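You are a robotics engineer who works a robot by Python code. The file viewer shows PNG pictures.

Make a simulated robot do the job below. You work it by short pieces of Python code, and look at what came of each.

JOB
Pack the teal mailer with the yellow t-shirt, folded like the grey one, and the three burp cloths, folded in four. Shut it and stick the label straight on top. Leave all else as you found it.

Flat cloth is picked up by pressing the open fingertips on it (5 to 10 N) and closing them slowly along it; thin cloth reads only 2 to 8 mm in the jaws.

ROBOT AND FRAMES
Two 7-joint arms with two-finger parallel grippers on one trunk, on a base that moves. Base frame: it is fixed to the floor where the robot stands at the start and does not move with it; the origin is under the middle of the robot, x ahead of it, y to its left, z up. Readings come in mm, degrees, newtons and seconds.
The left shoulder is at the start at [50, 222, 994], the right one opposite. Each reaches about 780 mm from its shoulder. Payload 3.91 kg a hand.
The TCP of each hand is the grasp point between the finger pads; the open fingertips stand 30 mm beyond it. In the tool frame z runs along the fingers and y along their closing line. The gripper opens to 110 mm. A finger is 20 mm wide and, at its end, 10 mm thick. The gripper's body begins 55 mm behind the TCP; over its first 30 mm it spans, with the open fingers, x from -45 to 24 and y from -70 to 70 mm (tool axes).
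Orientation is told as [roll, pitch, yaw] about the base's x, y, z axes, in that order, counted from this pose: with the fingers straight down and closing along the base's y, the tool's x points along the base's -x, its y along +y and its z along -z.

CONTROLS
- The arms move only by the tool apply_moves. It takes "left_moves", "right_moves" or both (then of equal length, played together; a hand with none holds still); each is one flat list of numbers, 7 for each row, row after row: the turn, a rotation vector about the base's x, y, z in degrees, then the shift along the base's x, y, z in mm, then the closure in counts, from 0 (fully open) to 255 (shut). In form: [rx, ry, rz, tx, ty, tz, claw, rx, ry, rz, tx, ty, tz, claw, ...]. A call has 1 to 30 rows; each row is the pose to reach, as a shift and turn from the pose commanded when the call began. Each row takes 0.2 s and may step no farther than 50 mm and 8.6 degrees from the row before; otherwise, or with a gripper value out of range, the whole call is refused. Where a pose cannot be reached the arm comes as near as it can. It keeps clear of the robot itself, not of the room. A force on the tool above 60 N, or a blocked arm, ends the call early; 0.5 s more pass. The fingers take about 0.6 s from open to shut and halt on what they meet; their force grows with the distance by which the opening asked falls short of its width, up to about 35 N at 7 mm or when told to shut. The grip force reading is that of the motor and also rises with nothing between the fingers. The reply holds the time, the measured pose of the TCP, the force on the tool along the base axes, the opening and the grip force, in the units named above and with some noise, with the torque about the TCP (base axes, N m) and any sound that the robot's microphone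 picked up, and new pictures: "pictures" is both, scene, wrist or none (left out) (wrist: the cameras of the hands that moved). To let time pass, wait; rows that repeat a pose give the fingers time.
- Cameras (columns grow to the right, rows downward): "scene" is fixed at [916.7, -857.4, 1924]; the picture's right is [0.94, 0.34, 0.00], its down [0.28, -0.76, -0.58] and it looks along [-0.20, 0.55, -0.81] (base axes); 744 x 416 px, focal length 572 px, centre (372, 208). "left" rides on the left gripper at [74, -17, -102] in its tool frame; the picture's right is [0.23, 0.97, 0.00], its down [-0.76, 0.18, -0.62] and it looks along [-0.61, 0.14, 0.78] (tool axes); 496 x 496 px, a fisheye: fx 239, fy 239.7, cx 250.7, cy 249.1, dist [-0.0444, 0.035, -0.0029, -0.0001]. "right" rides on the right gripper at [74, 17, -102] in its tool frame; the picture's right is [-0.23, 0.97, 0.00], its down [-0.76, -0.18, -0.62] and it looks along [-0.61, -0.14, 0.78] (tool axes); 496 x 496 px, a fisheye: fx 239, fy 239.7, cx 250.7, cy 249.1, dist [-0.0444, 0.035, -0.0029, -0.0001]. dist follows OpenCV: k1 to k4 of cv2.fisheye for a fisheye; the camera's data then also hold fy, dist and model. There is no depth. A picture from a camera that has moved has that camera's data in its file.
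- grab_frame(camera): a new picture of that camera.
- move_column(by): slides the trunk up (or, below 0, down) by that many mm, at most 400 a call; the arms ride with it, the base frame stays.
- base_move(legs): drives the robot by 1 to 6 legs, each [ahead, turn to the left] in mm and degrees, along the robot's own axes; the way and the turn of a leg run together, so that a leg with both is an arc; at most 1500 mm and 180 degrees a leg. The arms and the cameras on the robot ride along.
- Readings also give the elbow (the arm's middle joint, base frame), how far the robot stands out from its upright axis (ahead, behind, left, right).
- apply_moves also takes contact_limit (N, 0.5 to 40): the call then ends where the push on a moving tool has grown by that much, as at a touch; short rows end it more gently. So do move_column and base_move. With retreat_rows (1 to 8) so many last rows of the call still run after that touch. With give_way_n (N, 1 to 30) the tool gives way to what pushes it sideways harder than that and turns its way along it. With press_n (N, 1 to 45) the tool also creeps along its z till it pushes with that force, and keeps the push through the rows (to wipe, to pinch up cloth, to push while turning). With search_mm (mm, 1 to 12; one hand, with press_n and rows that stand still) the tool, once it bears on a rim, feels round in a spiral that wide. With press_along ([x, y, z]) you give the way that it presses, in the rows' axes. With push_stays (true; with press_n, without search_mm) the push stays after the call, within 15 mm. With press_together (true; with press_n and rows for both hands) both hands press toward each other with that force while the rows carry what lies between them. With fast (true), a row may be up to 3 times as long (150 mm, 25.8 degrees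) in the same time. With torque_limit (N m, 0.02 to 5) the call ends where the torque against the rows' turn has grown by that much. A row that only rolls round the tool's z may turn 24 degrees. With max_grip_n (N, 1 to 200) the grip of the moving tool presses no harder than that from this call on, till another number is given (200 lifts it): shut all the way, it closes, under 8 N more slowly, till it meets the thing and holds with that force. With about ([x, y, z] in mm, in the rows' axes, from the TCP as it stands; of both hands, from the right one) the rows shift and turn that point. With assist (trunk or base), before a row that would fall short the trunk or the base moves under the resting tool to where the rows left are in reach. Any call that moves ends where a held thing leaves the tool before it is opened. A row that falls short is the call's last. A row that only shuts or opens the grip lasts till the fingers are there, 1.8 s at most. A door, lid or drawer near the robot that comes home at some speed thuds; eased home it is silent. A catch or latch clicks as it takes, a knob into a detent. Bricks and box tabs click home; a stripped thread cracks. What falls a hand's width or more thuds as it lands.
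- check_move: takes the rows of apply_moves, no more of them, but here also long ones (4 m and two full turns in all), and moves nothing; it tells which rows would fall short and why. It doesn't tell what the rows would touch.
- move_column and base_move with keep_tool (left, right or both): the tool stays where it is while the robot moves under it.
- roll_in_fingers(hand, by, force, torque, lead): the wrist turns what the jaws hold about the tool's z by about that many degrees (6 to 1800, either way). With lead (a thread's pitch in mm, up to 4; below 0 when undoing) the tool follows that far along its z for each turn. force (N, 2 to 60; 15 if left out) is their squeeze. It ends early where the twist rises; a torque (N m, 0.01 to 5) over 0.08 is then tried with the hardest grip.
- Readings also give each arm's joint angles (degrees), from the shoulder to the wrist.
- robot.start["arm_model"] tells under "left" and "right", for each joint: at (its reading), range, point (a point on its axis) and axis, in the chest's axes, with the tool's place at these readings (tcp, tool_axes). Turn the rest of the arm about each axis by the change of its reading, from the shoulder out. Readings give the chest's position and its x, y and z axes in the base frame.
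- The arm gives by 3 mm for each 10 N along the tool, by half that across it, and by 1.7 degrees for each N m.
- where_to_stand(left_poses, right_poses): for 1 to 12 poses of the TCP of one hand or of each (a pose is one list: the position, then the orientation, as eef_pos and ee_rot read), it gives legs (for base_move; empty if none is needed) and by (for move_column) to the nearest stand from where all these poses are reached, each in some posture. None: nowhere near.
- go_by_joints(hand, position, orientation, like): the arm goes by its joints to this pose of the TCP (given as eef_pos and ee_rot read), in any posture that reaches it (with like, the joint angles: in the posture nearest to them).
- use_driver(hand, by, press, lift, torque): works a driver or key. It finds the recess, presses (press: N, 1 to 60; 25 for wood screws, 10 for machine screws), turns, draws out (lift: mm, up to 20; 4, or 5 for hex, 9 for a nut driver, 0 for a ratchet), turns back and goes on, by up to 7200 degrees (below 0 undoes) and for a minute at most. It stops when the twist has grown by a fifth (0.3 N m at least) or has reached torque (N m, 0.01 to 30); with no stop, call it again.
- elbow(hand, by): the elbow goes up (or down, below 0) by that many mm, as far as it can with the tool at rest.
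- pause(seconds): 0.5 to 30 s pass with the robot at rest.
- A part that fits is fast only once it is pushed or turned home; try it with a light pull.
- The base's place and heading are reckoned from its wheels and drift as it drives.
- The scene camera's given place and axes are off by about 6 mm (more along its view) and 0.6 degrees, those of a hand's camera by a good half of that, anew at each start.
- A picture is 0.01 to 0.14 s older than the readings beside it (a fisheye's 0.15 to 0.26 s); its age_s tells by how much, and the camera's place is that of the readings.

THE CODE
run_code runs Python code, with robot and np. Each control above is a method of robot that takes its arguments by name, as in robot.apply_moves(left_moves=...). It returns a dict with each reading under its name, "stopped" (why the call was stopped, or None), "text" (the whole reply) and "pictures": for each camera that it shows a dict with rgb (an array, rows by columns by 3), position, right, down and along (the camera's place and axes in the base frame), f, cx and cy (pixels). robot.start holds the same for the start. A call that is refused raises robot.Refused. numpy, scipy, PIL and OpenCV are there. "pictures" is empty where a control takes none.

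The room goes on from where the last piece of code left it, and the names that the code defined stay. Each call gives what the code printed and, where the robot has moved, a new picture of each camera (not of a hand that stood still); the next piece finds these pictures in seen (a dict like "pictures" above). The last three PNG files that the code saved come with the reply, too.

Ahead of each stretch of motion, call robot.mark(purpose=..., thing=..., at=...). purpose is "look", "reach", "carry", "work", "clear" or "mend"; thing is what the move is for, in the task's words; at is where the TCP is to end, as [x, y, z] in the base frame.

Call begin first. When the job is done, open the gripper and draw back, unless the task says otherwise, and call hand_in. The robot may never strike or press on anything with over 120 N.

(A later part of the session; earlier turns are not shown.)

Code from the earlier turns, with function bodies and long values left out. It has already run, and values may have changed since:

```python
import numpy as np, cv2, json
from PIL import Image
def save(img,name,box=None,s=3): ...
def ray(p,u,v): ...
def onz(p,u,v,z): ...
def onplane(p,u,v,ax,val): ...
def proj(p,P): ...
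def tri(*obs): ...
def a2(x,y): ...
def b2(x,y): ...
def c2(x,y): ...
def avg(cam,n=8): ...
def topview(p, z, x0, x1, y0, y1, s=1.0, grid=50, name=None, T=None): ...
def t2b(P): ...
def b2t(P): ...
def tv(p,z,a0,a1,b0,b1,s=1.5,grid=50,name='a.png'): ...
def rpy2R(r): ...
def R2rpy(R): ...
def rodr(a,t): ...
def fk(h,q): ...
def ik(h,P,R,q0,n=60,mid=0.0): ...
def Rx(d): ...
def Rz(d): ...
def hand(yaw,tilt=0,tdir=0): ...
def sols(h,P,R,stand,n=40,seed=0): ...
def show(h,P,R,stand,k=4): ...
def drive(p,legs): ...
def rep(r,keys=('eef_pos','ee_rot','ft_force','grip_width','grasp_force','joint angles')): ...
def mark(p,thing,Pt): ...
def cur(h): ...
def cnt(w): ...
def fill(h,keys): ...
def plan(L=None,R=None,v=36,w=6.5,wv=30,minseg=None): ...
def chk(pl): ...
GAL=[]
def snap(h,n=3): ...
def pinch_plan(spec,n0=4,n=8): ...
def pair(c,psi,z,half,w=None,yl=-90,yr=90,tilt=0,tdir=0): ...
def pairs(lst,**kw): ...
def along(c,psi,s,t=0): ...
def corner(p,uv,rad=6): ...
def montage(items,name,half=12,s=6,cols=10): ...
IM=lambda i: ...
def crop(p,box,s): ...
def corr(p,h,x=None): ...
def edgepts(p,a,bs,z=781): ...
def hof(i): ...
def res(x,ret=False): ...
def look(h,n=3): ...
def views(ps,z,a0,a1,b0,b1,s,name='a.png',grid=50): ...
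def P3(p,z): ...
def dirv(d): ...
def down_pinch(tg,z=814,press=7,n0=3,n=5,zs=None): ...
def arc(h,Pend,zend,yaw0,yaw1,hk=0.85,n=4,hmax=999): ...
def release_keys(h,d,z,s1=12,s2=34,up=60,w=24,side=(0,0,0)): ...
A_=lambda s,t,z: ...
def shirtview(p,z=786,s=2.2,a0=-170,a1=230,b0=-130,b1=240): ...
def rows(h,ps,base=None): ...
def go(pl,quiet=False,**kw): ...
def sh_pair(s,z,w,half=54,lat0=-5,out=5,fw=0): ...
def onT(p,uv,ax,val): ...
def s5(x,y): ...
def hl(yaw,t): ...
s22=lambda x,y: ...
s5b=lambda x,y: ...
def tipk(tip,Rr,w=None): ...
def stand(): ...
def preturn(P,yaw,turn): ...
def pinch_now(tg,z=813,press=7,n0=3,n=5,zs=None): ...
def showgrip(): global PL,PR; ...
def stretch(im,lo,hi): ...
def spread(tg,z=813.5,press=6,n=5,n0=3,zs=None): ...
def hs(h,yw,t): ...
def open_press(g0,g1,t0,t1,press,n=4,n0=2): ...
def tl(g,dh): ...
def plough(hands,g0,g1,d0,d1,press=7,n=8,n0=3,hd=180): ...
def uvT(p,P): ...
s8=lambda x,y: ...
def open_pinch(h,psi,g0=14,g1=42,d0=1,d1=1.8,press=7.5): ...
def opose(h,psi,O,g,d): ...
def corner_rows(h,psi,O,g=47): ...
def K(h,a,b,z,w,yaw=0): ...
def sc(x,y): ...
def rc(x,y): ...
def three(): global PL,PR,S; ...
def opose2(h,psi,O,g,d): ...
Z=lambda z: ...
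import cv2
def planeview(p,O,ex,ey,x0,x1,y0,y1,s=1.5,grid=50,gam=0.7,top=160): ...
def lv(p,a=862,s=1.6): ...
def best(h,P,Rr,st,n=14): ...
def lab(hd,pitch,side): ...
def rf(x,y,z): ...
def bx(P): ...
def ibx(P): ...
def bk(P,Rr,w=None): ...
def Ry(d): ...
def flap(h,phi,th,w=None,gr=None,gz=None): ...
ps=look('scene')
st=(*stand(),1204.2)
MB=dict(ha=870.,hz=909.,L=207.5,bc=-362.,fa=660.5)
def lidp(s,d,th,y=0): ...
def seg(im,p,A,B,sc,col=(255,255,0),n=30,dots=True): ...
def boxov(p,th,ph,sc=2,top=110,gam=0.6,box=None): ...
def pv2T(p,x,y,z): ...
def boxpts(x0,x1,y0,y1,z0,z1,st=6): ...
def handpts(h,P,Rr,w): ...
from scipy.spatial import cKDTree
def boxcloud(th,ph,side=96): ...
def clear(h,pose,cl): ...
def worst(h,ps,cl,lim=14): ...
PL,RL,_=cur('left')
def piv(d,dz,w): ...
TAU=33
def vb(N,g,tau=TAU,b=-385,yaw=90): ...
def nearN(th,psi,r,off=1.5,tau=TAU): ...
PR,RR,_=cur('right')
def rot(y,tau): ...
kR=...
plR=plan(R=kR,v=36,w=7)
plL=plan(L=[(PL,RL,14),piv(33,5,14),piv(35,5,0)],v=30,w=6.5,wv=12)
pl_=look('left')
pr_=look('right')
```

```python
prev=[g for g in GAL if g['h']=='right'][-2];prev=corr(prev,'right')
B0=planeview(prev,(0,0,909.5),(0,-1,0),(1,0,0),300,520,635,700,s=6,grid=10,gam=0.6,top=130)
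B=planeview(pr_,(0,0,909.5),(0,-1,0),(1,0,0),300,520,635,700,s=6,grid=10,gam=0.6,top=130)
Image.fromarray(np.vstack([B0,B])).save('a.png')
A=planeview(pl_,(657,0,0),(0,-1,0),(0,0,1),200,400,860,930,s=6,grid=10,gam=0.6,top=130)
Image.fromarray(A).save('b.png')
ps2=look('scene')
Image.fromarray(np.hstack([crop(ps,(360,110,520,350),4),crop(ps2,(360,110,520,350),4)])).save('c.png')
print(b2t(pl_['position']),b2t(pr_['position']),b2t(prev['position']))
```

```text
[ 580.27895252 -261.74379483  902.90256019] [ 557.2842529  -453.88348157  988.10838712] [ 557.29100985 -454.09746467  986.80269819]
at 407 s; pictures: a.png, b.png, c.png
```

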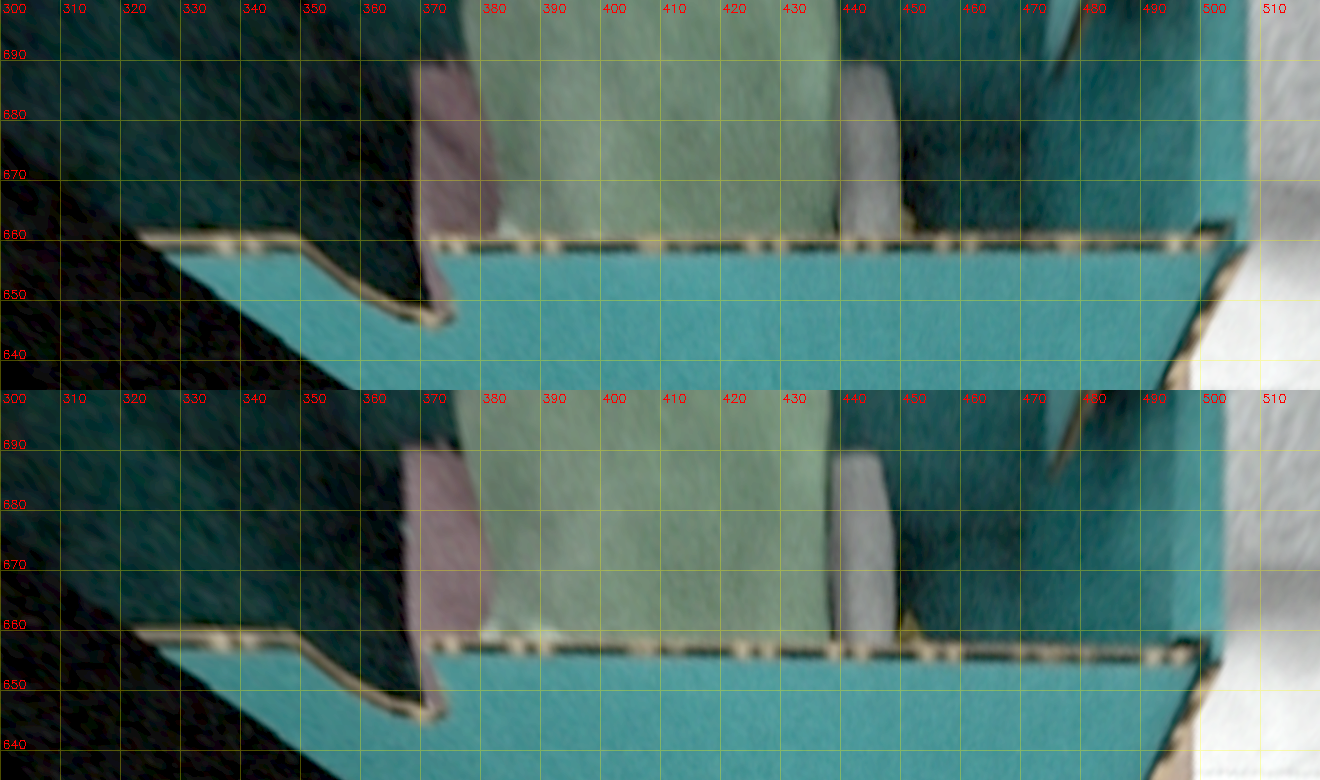

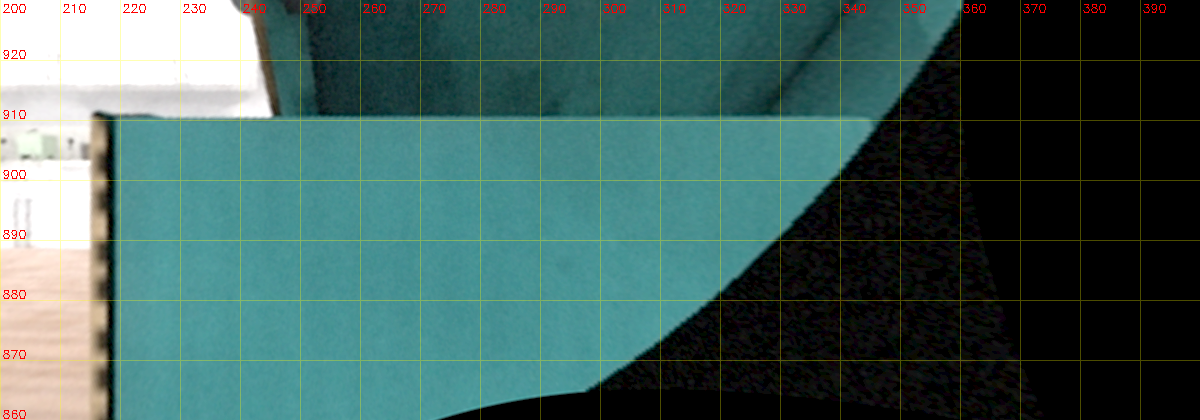

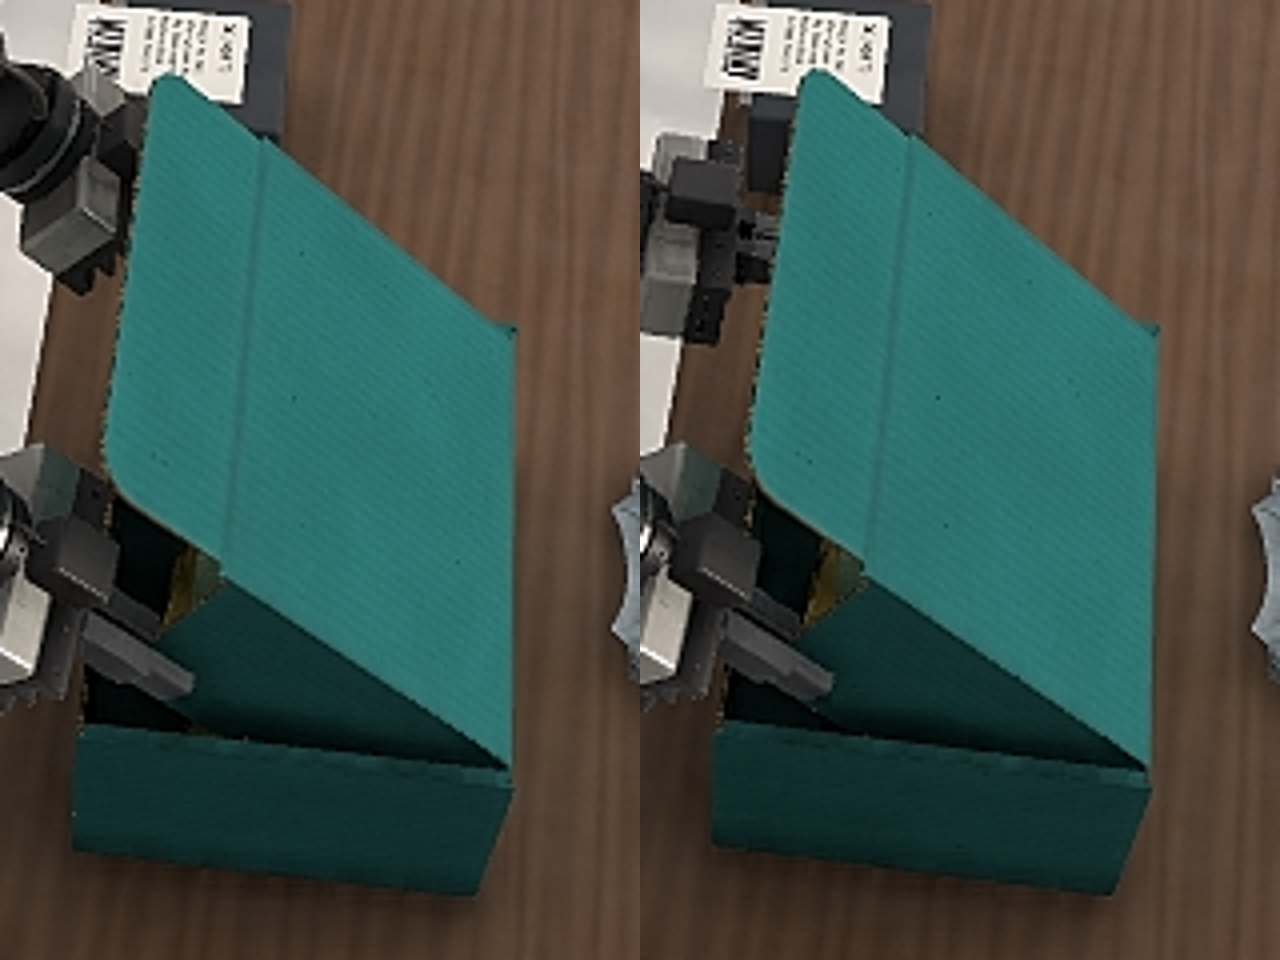

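```python
MB.update(hz=910.,fa=658.5,ha=869.,bc=-361.)
PR,RR,_=cur('right')
kR=[(PR,RR,16),(PR-47*RR[:,2],RR,18),
    (lidp(236,62,45,-192),rot(20,44),35),
    (lidp(262,-20,45,-205),rot(60,38),60),
    (vb(nearN(45,45,55,44),78,b=-500)[0],rot(84,34),78),
    vb(nearN(45,45,55,26),78,b=-385)]
plR=plan(R=kR,v=36,w=7)
mark('reach','mailer tuck flap',kR[-1][0])
r=go(plR,max_grip_n=200)
pl_=look('left');pr_=look('right');ps2=look('scene')
Image.fromarray(np.hstack([boxov(pl_,45,0),boxov(pr_,45,0,top=200)])).save('a.png')
Image.fromarray(np.hstack([crop(ps,(340,110,520,350),4),crop(ps2,(340,110,520,350),4)])).save('c.png')
```

```text
t 412.2 stopped None base [299.9, -255.6, 13.3] chest [299.5, -257.0, 1204.3]
   left T [ 685.9 -235.1  959.9] F [-2.   1.6  0.5] w 2.5 g 15.4 q [  80.   20. -127.  118.  -12. -103.  128.] el [ 561.   -3. 1140.]
   right T [ 726.  -384.8 1165.4] F [-1.9 -1.9  1.1] w 76.7 g 0.1 q [115.  29. -96. 106.  80. -83. -11.] el [ 538. -660. 1316.]
   > right joints allow a turn about the tool's z of: [190.0, -160.0] | stops so far: 1
at 412 s; pictures: scene, right, a.png, c.png
```

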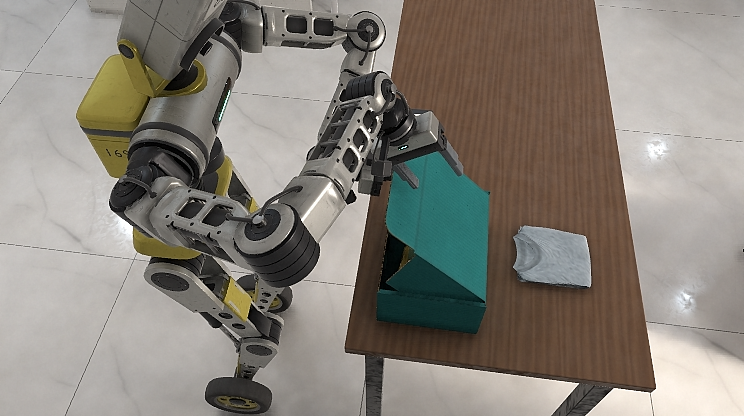

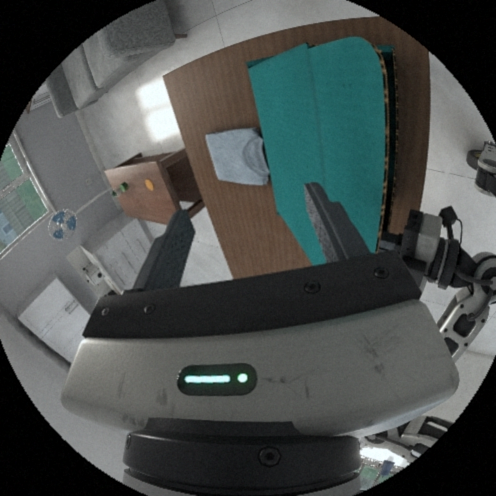

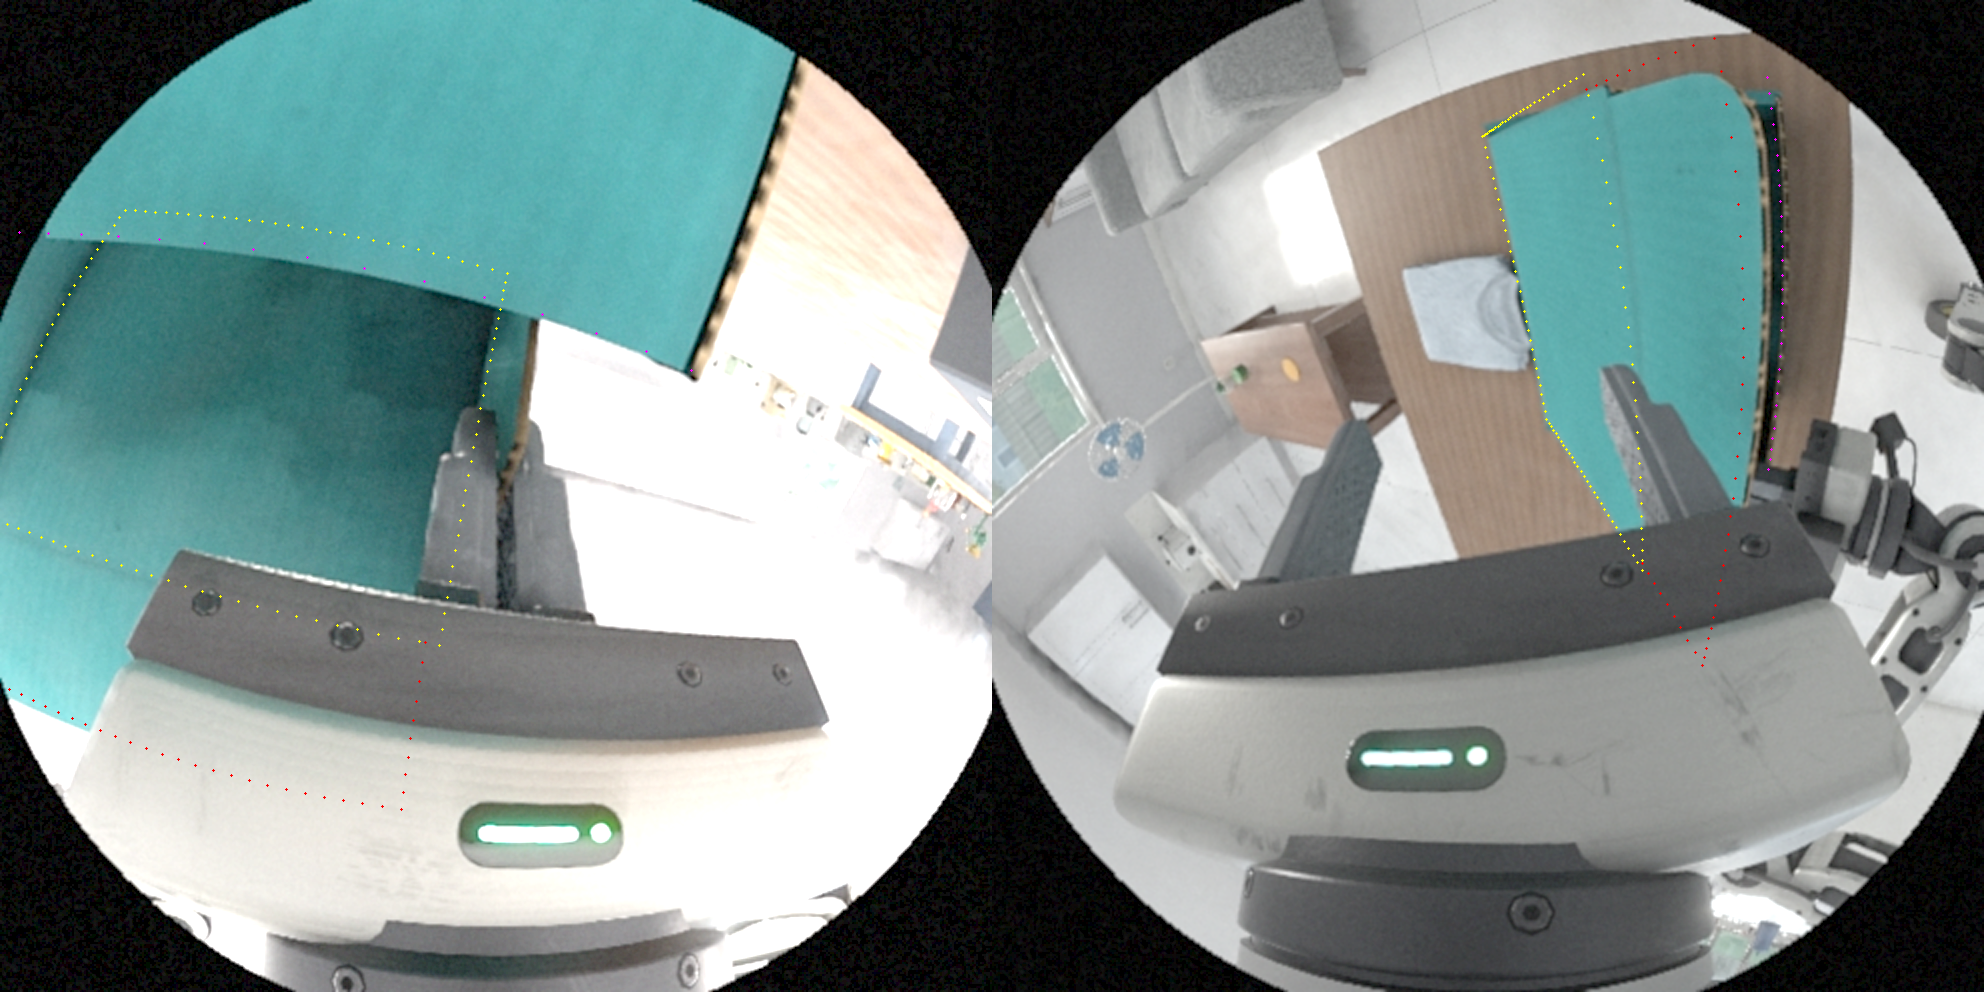

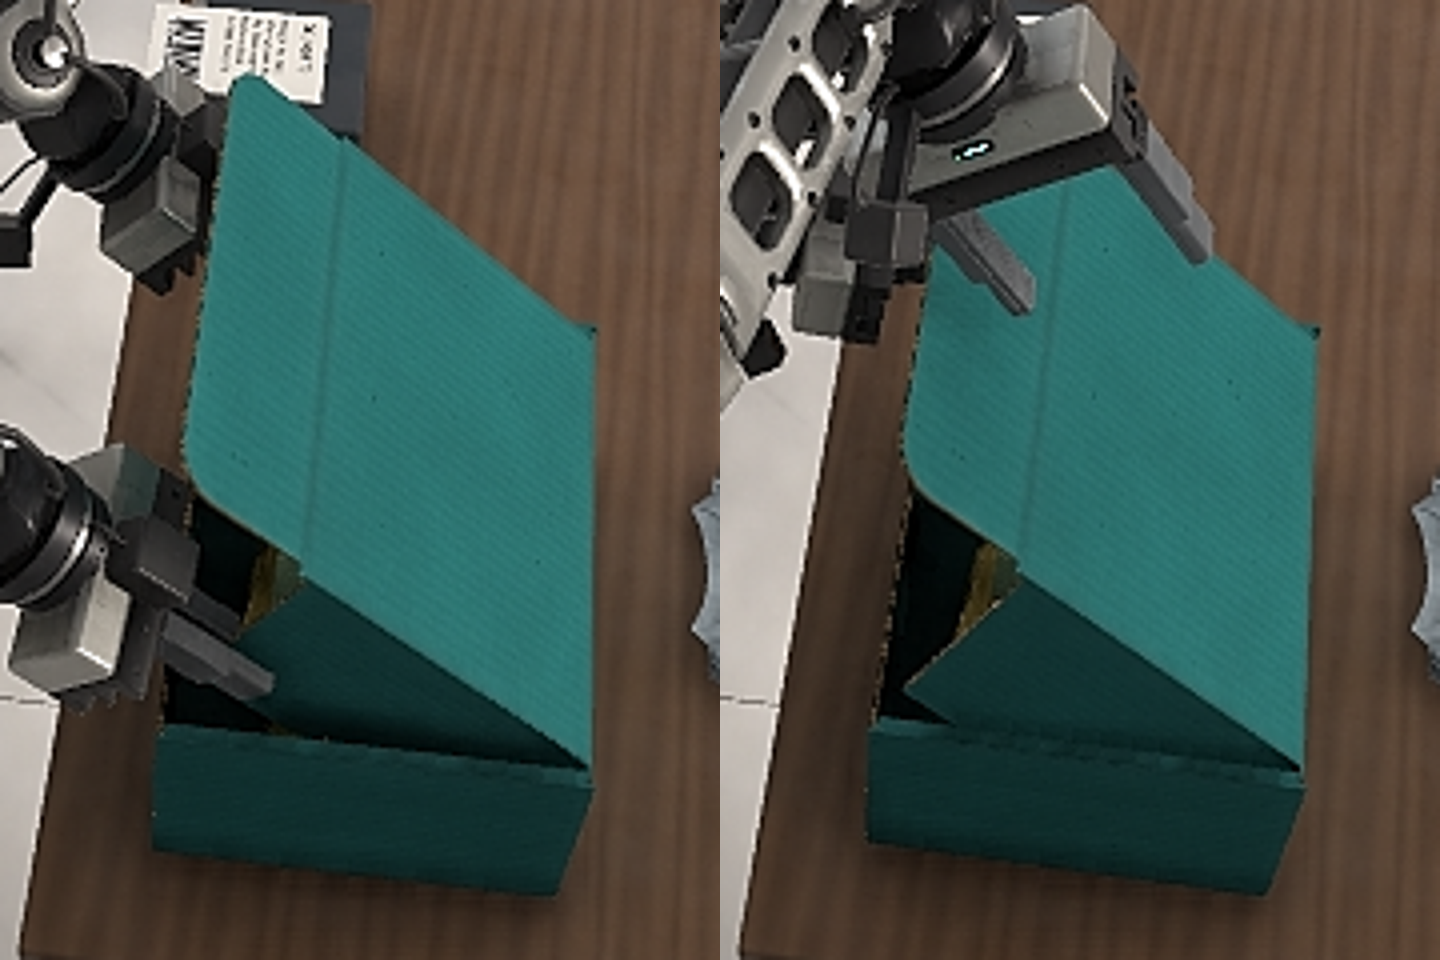

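```python
from scipy.optimize import least_squares
MB.update(yaw=0.)
def Bw(P):  # box-local (about hinge centre) to table frame
    c=np.array([MB['ha'],MB['bc'],0]);return c+(np.array(P,float)-c)@Rz(MB['yaw']).T
def lidq(s,d,th,y=0): return Bw(lidp(s,d,th,y))
def lines(th,ph):
    L=MB['L'];W=132.5;s,d=L+80*np.cos(np.radians(ph)),80*np.sin(np.radians(ph));fa=MB['ha']-210.5;z=MB['hz'];bc=MB['bc']
    return dict(hinge=(lidq(0,0,th,-W),lidq(0,0,th,W)),crease=(lidq(L,-1,th,-W),lidq(L,-1,th,W)),lidL=(lidq(0,0,th,W),lidq(L,0,th,W)),lidR=(lidq(0,0,th,-W),lidq(L,0,th,-W)),
      tip=(lidq(s,d,th,-126),lidq(s,d,th,126)),tR=(lidq(L,0,th,-126),lidq(s,d,th,-126)),tL=(lidq(L,0,th,126),lidq(s,d,th,126)),
      front=(Bw([fa,bc-146,z]),Bw([fa,bc+146,z])),wallR=(Bw([fa,bc-146,z]),Bw([MB['ha'],bc-146,z])),wallL=(Bw([fa,bc+146,z]),Bw([MB['ha'],bc+146,z])))
def boxov(p,th,ph,sc=2,top=110,gam=0.6):
    im=cv2.resize(p['rgb'],None,fx=sc,fy=sc,interpolation=cv2.INTER_CUBIC)
    im=np.ascontiguousarray((np.clip(im/top,0,1)**gam*255).astype(np.uint8))
    for k,(A,B) in lines(th,ph).items(): seg(im,p,A,B,sc,(255,0,0) if k[0]=='t' else (255,0,255) if k[0] in'fw' else (255,255,0))
    return im
def rdist(p,uv,A,B):
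    o,d=ray(p,*uv);o=b2t(o);d=b2t(d);n=np.cross(d,B-A);n/=np.linalg.norm(n);return float(n@(A-o))
def fitbox(obs,x0,fix=()):
    def res(x):
        MB.update(ha=x[0],bc=x[1],yaw=x[2]);Ls=lines(x[3],x[4])
        return np.r_[[rdist(p,uv,*Ls[k]) for p,k,uv in obs],(np.array(x)-x0)*[0.05,0.05,0.05,0.02,0.02]]
    s=least_squares(res,x0);res(s.x);print('fit',s.x.round(2),'res',s.fun[:len(obs)].round(1));return s.x
R2=lambda u,v:((u-992)/2-0.25,v/2-0.25);L2=lambda u,v:(u/2-0.25,v/2-0.25)
obs=[(pr_,'crease',R2(1610,100)),(pr_,'crease',R2(1627,200)),(pr_,'crease',R2(1636,300)),(pr_,'tip',R2(1766,200)),(pr_,'tip',R2(1767,300)),(pr_,'tip',R2(1757,420)),(pr_,'tip',R2(1747,500)),
 (pr_,'front',R2(1786,200)),(pr_,'front',R2(1783,300)),(pr_,'front',R2(1775,420)),(pr_,'hinge',R2(1487,139)),(pr_,'hinge',R2(1548,422)),(pr_,'lidR',R2(1605,87)),(pr_,'lidR',R2(1490,137)),(pr_,'lidL',R2(1620,527)),(pr_,'wallR',R2(1770,91)),
 (pl_,'tip',L2(10,697)),(pl_,'tip',L2(88,728)),(pl_,'wallL',L2(697,378))]
x=fitbox(obs,np.array([869,-361,-1,46,0.]))
Image.fromarray(boxov(pr_,x[3],x[4],3,top=200)).save('a.png')
```

```text
fit [ 867.33 -357.07   -0.93   46.51   -2.1 ] res [ 0.4  0.3 -1.2  0.9  0.7 -0.1  0.3  1.1 -1.1  0.2  0.1  1.4  0.4  0.8
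  0.8  1.7  0.8  2.5  1.9]
at 412 s; pictures: a.png
```

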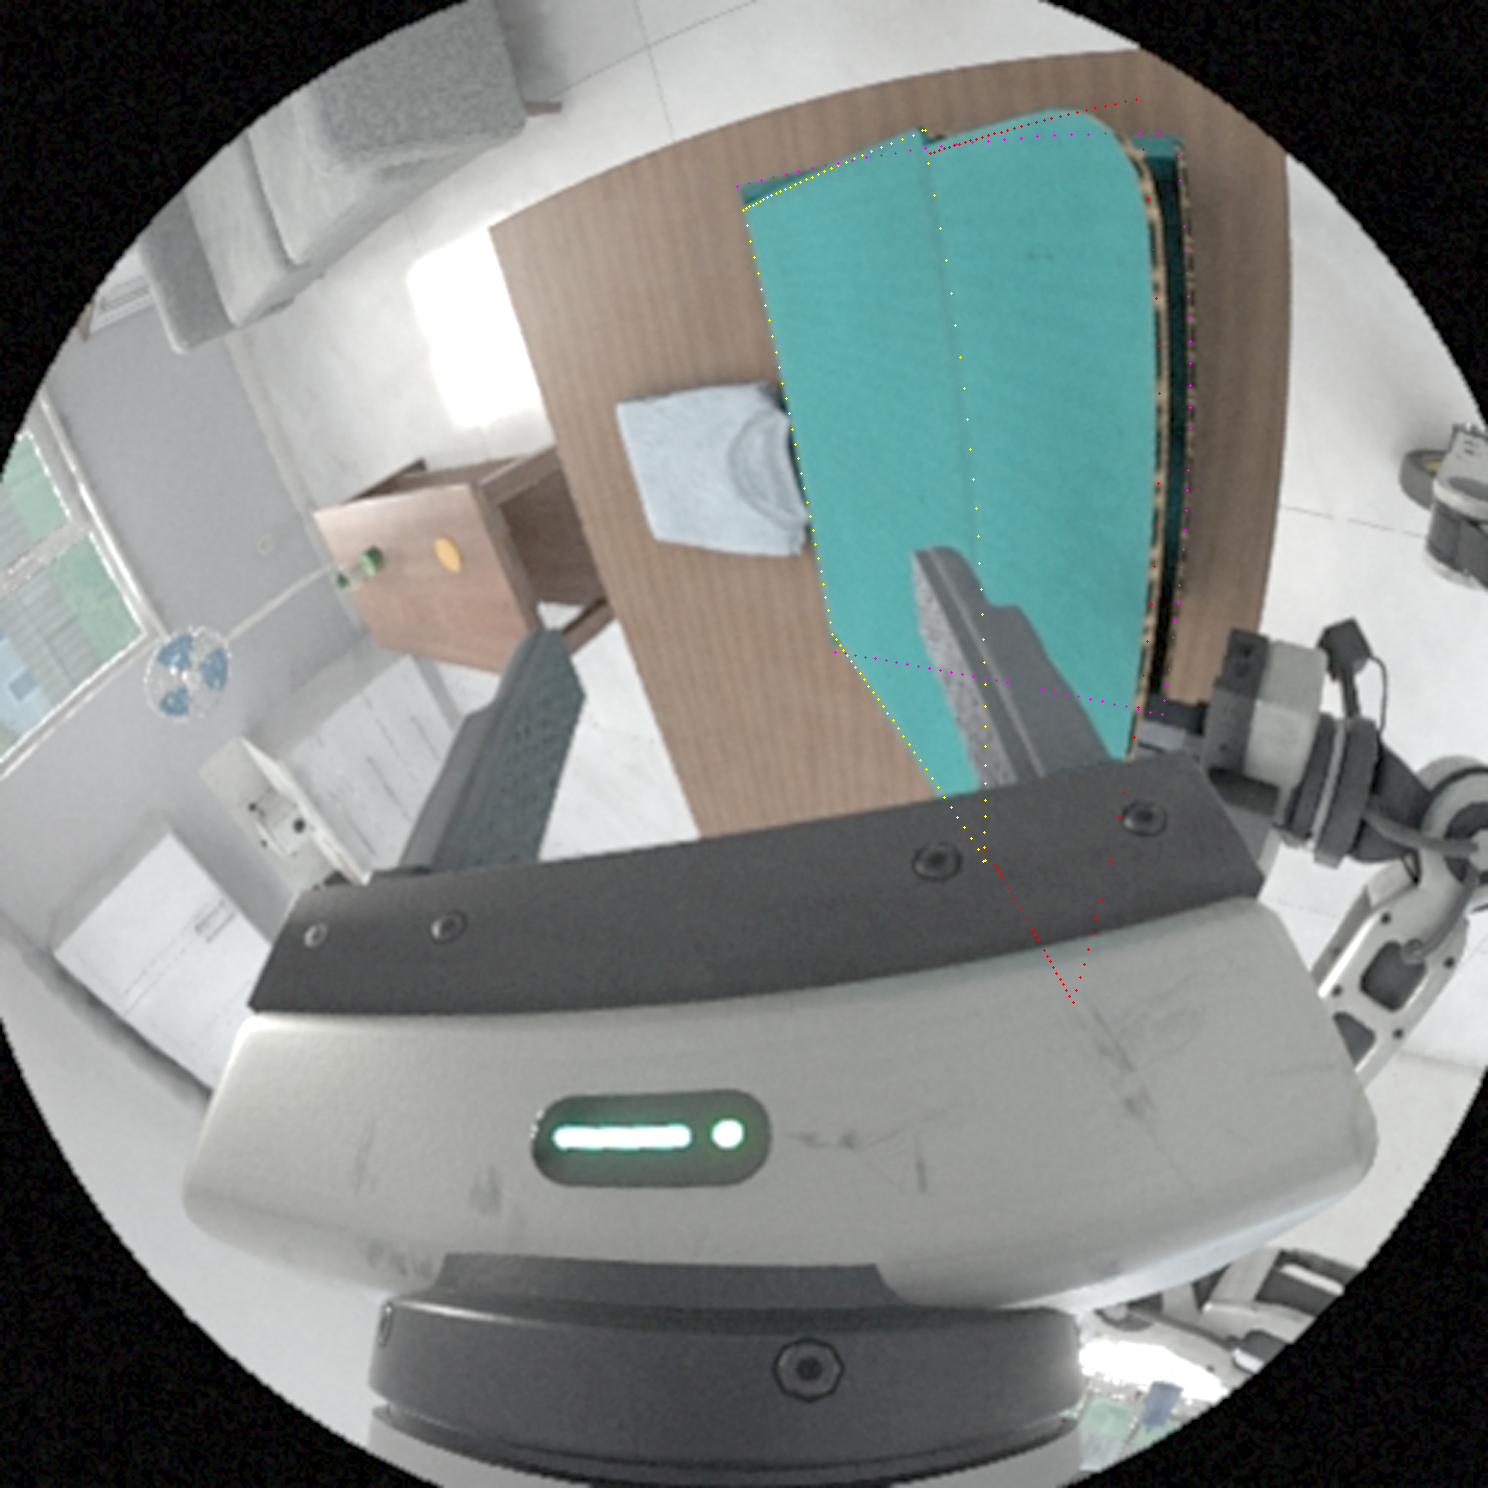

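```python
def vbw(N,g,tau=TAU,y=-28):
    P,Rr,g=vb(N,g,tau,b=MB['bc']+y);return (Bw(P),Rz(MB['yaw'])@Rr,g)
th=46.5
kR=[vbw(nearN(th,psi,r,off),g) for psi,r,off,g in[(48,56,6,78),(70,56,2,78),(95,56,1.5,78),(120,56,1.5,78),(138,55,1.5,74),(153,54,1.5,62)]]
plR=plan(R=kR,v=16,w=7,wv=14);c=chk(plR)
cl=boxcloud(th,107,92)
for k in kR: print(k[0].round(),clear('right',k,cl)['f-/lid'],clear('right',k,cl)['f+/lid'])
HL=cKDTree(np.vstack(list(handpts('left',*cur('left')).values())))
print('hands apart',min(HL.query(np.vstack(list(handpts('right',*k).values())))[0].min() for k in kR).round())
mark('work','mailer tuck flap',kR[-1][0])
if c.get('every row is in reach') is not None:
    r=go(plR)
    pl_=look('left');pr_=look('right');ps2=look('scene')
    Image.fromarray(np.hstack([boxov(pl_,th,107),boxov(pr_,th,107,top=200)])).save('a.png')
    Image.fromarray(crop(ps2,(340,110,520,350),4)).save('c.png')
```

```text
check 10 rows: every row is in reach
[ 704. -382. 1147.] 97 56
[ 689. -382. 1126.] 72 51
[ 685. -382. 1101.] 48 48
[ 692. -382. 1078.] 32 46
[ 693. -382. 1058.] 17 54
[ 700. -382. 1047.] 8 48
hands apart 45.0
t 414.6 stopped None base [299.9, -255.6, 13.3] chest [299.3, -256.7, 1203.3]
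   left T [ 686.7 -234.6  959.2] F [-1.   1.2  0. ] w 2.5 g 14.7 q [  80.   20. -127.  117.  -12. -103.  127.] el [ 561.   -3. 1139.]
   right T [ 699.  -382.1 1049.8] F [-3.6 -2.5  5.6] w 61.9 g 0.0 q [ 105.   29. -105.  116.   65.  -78.    4.] el [ 555. -661. 1267.]
   > right joints allow a turn about the tool's z of: [200.0, -190.0] | stops so far: 1
at 415 s; pictures: scene, right, a.png, c.png
```

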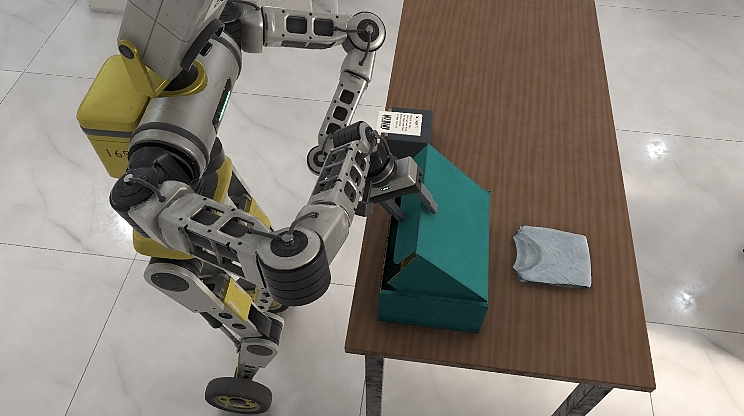

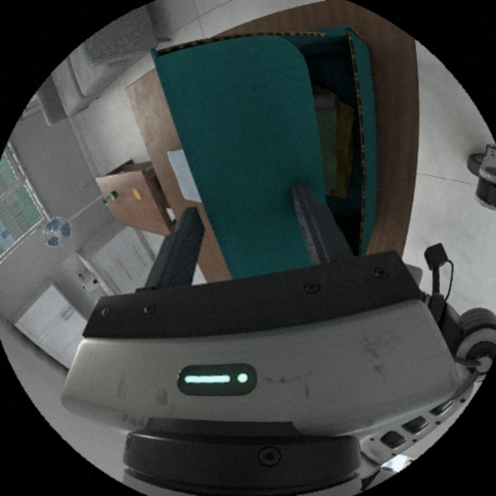

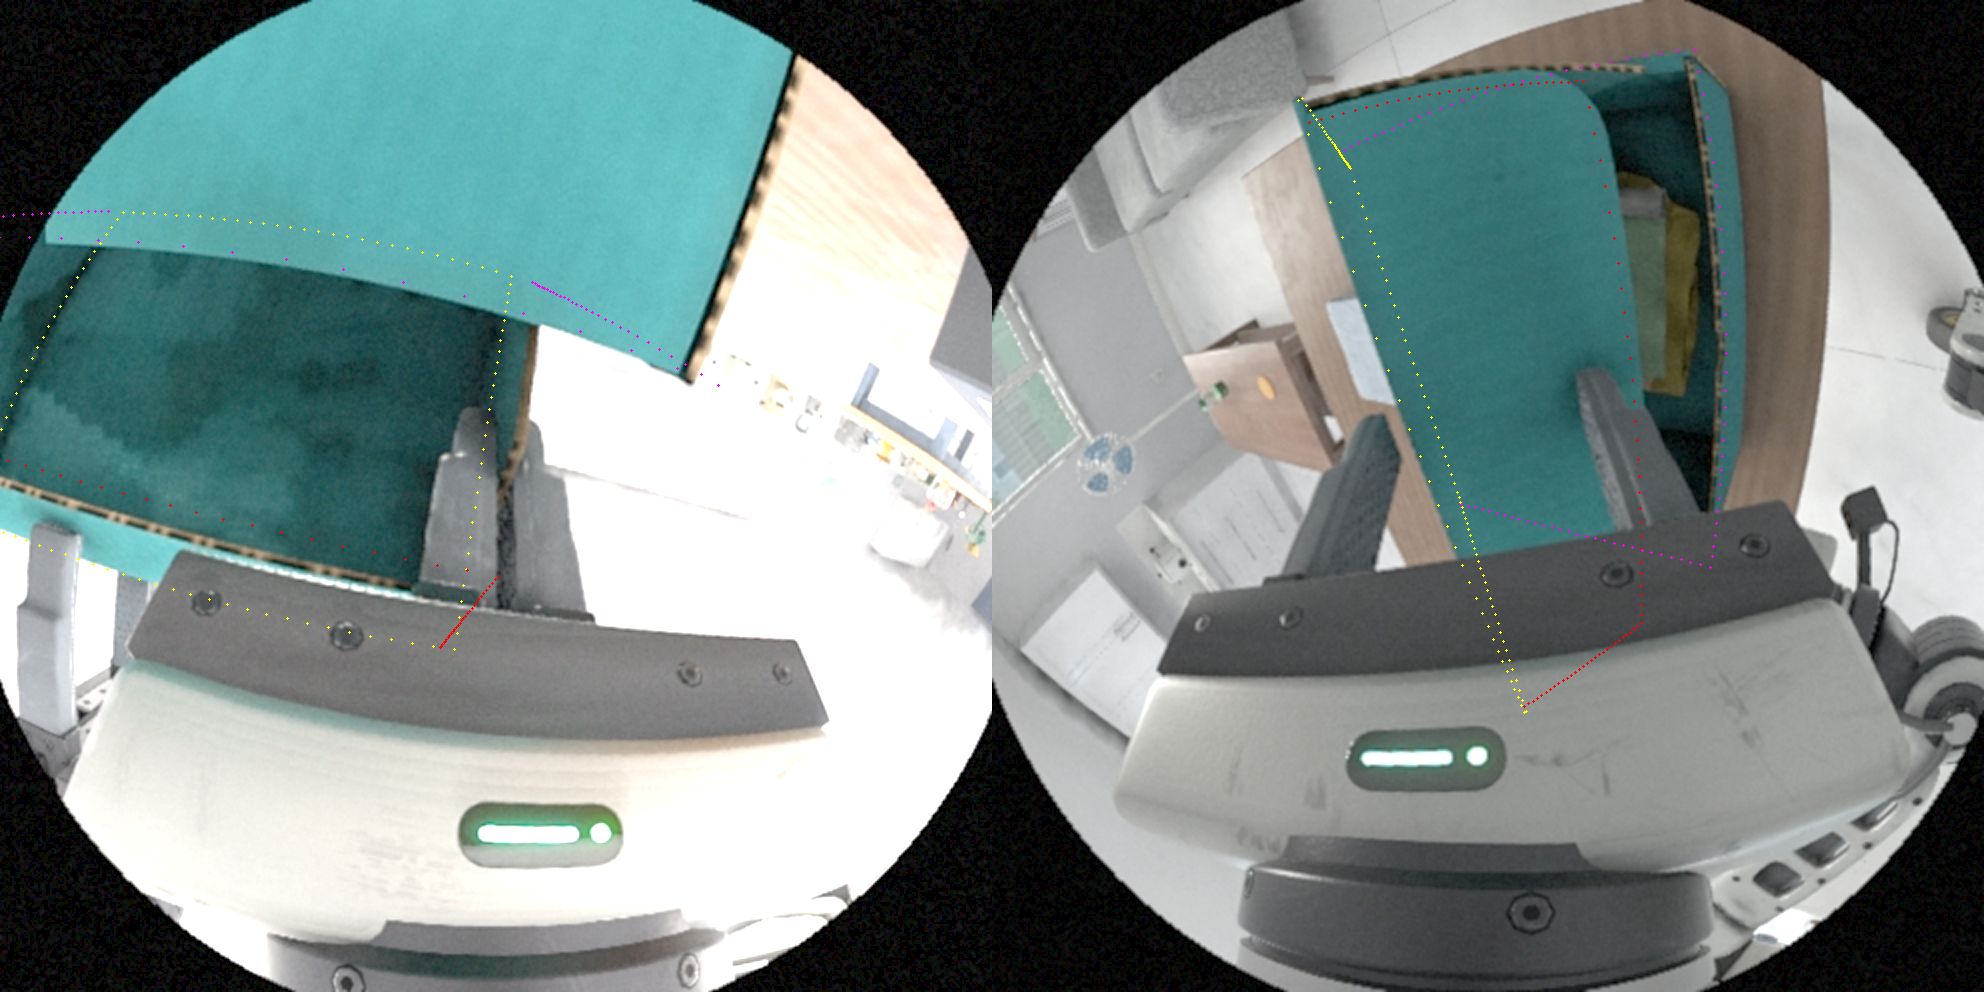

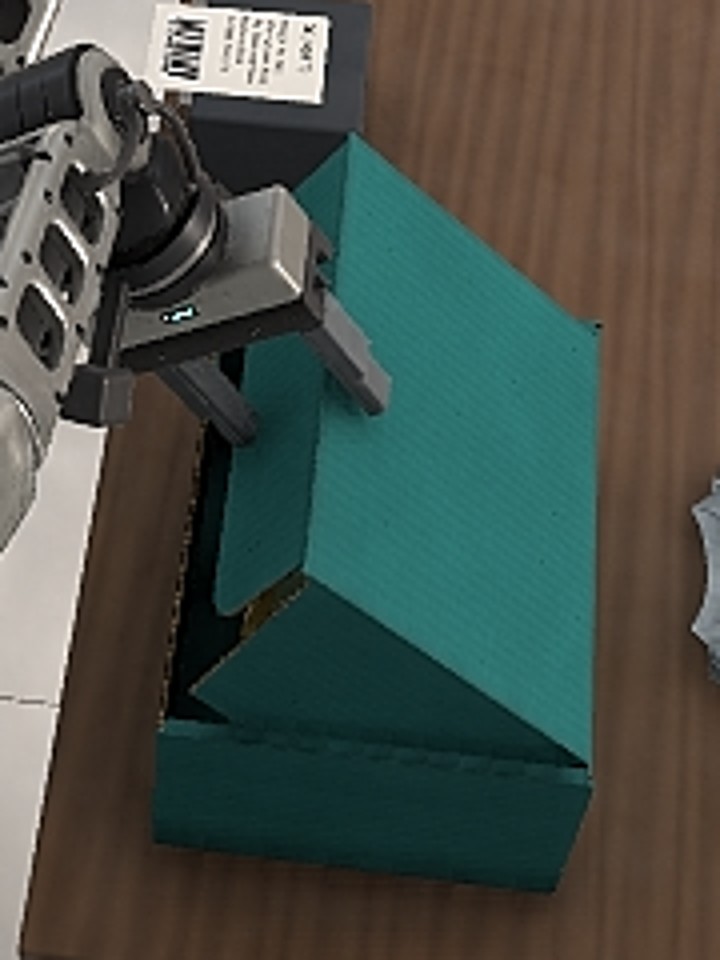

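```python
PL,RL,_=cur('left')
kL=[(PL,RL,15),(PL+[-45,0,0],RL,18),(PL+[-85,25,-8],RL,24)]
plL=plan(L=kL,v=30,wv=14);c=chk(plL)
st=(*stand(),1204.)
for side in(1,-1):
    print(side,'pre',best('left',(545,20,853),lab(0,0,side),st),'grasp',best('left',(585,20,853),lab(0,0,side),st),'place',best('left',(700,-358,935),lab(-1,15,side),st))
mark('clear','mailer lid (left side flap)',kL[-1][0])
if c.get('every row is in reach') is not None:
    r=go(plL)
    pl_=look('left');pr_=look('right');ps2=look('scene')
    Image.fromarray(np.hstack([boxov(pl_,th,103),boxov(pr_,th,103,top=140)])).save('a.png')
    Image.fromarray(crop(ps2,(340,110,520,350),4)).save('c.png')
```

```text
check 6 rows: every row is in reach
1 pre (36, [-26, 63, -43, 108, -95, -64, 51]) grasp (38, [-7, 66, -59, 106, 93, 65, -130]) place (28, [44, 8, -88, 98, -31, -87, -3])
-1 pre (36, [-15, 67, -58, 108, 90, 70, 51]) grasp (38, [-21, 60, -40, 106, 87, 57, 50]) place (27, [25, 4, -69, 98, 135, 75, -18])
t 416.6 stopped None base [299.9, -255.6, 13.3] chest [299.2, -257.0, 1203.8]
   left T [ 600.9 -210.1  952.1] F [-1.7 -0.  -0.2] w 25.2 g 0.1 q [  60.   30. -120.  130.  -35. -111.  112.] el [ 507.   45. 1061.]
   right T [ 699.3 -382.6 1048.4] F [-3.5 -1.   3. ] w 62.2 g 0.5 q [ 105.   29. -105.  116.   65.  -78.    4.] el [ 555. -661. 1267.]
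   > left joints allow a turn about the tool's z of: [290.0, -90.0] | stops so far: 1
at 417 s; pictures: scene, left, a.png, c.png
```

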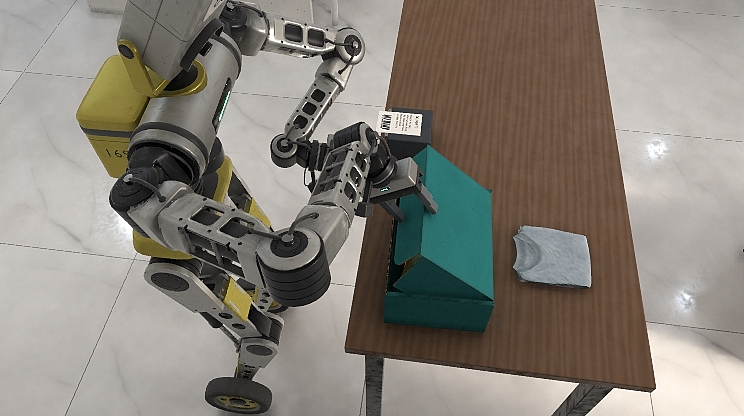

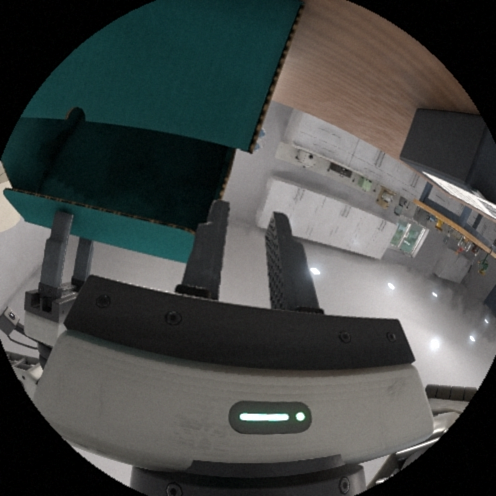

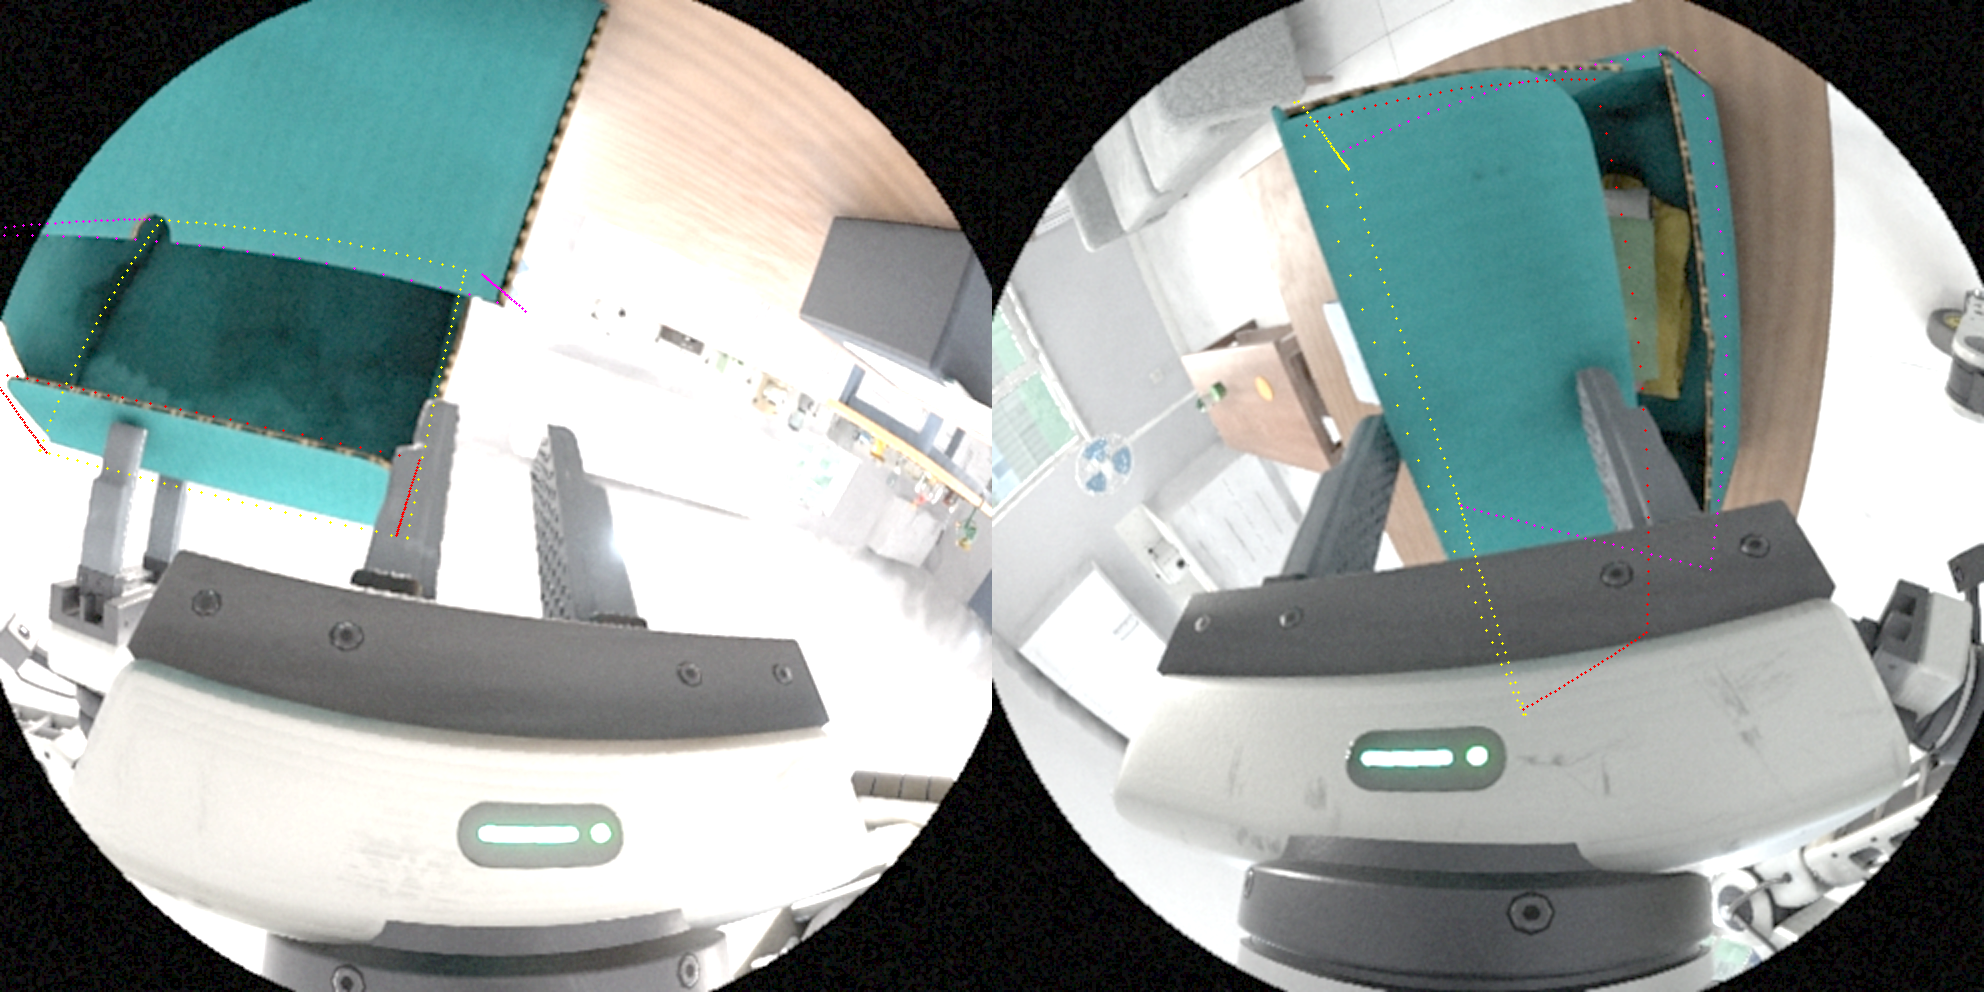

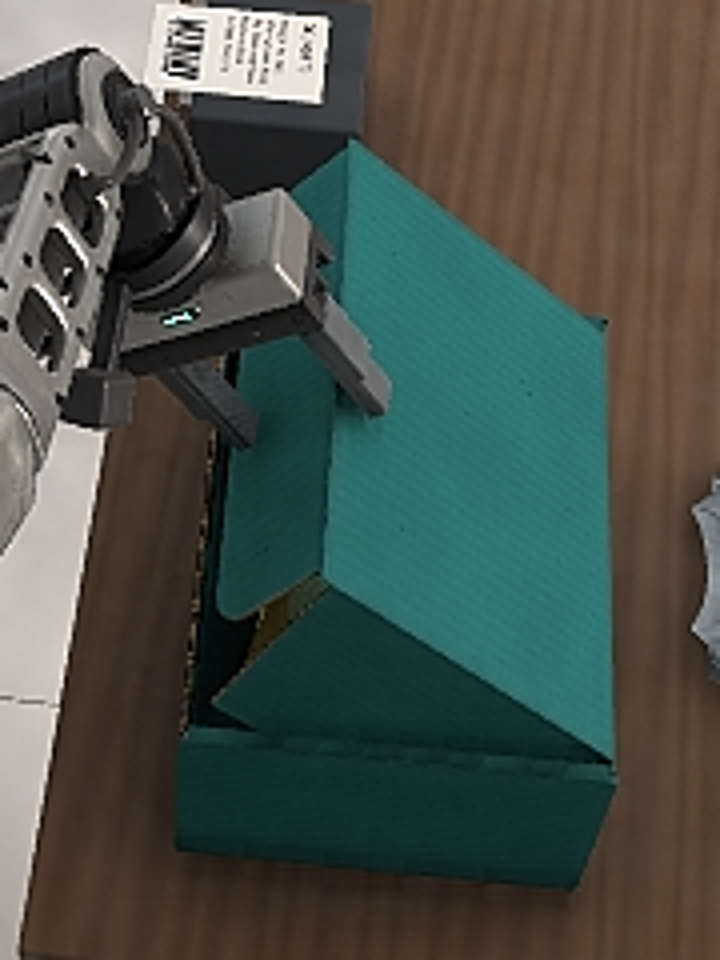

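```python
_l=lines
def lines(th,ph):
    D=_l(th,ph);L=MB['L']
    D['crease']=(lidq(L+0.7,-0.7,th,-132.5),lidq(L+0.7,-0.7,th,132.5));return D
obs=[(pr_,'crease',R2(1277,120)),(pr_,'crease',R2(1345,300)),(pr_,'crease',R2(1450,558)),(pr_,'tip',R2(1592,150)),(pr_,'tip',R2(1610,250)),(pr_,'tip',R2(1633,370)),
 (pr_,'front',R2(1670,70)),(pr_,'front',R2(1693,200)),(pr_,'front',R2(1709,400)),(pr_,'front',R2(1707,500)),(pr_,'wallR',R2(1660,49)),
 (pl_,'tip',L2(30,381)),(pl_,'tip',L2(200,415)),(pl_,'tip',L2(385,460)),(pl_,'crease',L2(55,442)),(pl_,'crease',L2(200,478)),(pl_,'crease',L2(372,522)),(pl_,'front',L2(60,236)),(pl_,'front',L2(300,258)),(pl_,'front',L2(490,301)),(pl_,'wallL',L2(504,303))]
x=fitbox(obs,np.array([876,-361,1,46,100.]))
Image.fromarray(np.hstack([boxov(pl_,x[3],x[4]),boxov(pr_,x[3],x[4],top=140)])).save('a.png')
P,Rr,w=cur('right');w=62.2
for s in(1,-1): print('tip inner edge',(P+30*Rr[:,2]+s*w/2*Rr[:,1]).round(1))
print('crease',lidq(MB['L'],0,x[3],-22).round(1))
```

```text
fit [ 8.7698e+02 -3.5556e+02  4.5000e-01  4.7280e+01  9.6910e+01] res [-0.2  0.7  0.6 -0.6 -1.4  0.1  1.1  0.5  0.6  0.5  1.2 -0.8  0.5 -0.9
  0.9  2.5  0.9 -1.2 -0.6 -0.8  2. ]
tip inner edge [ 689.5 -382.2 1006.3]
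tip inner edge [ 741.7 -383.3 1040.1]
crease [ 724.7 -378.8 1050.8]
at 417 s; pictures: a.png
```

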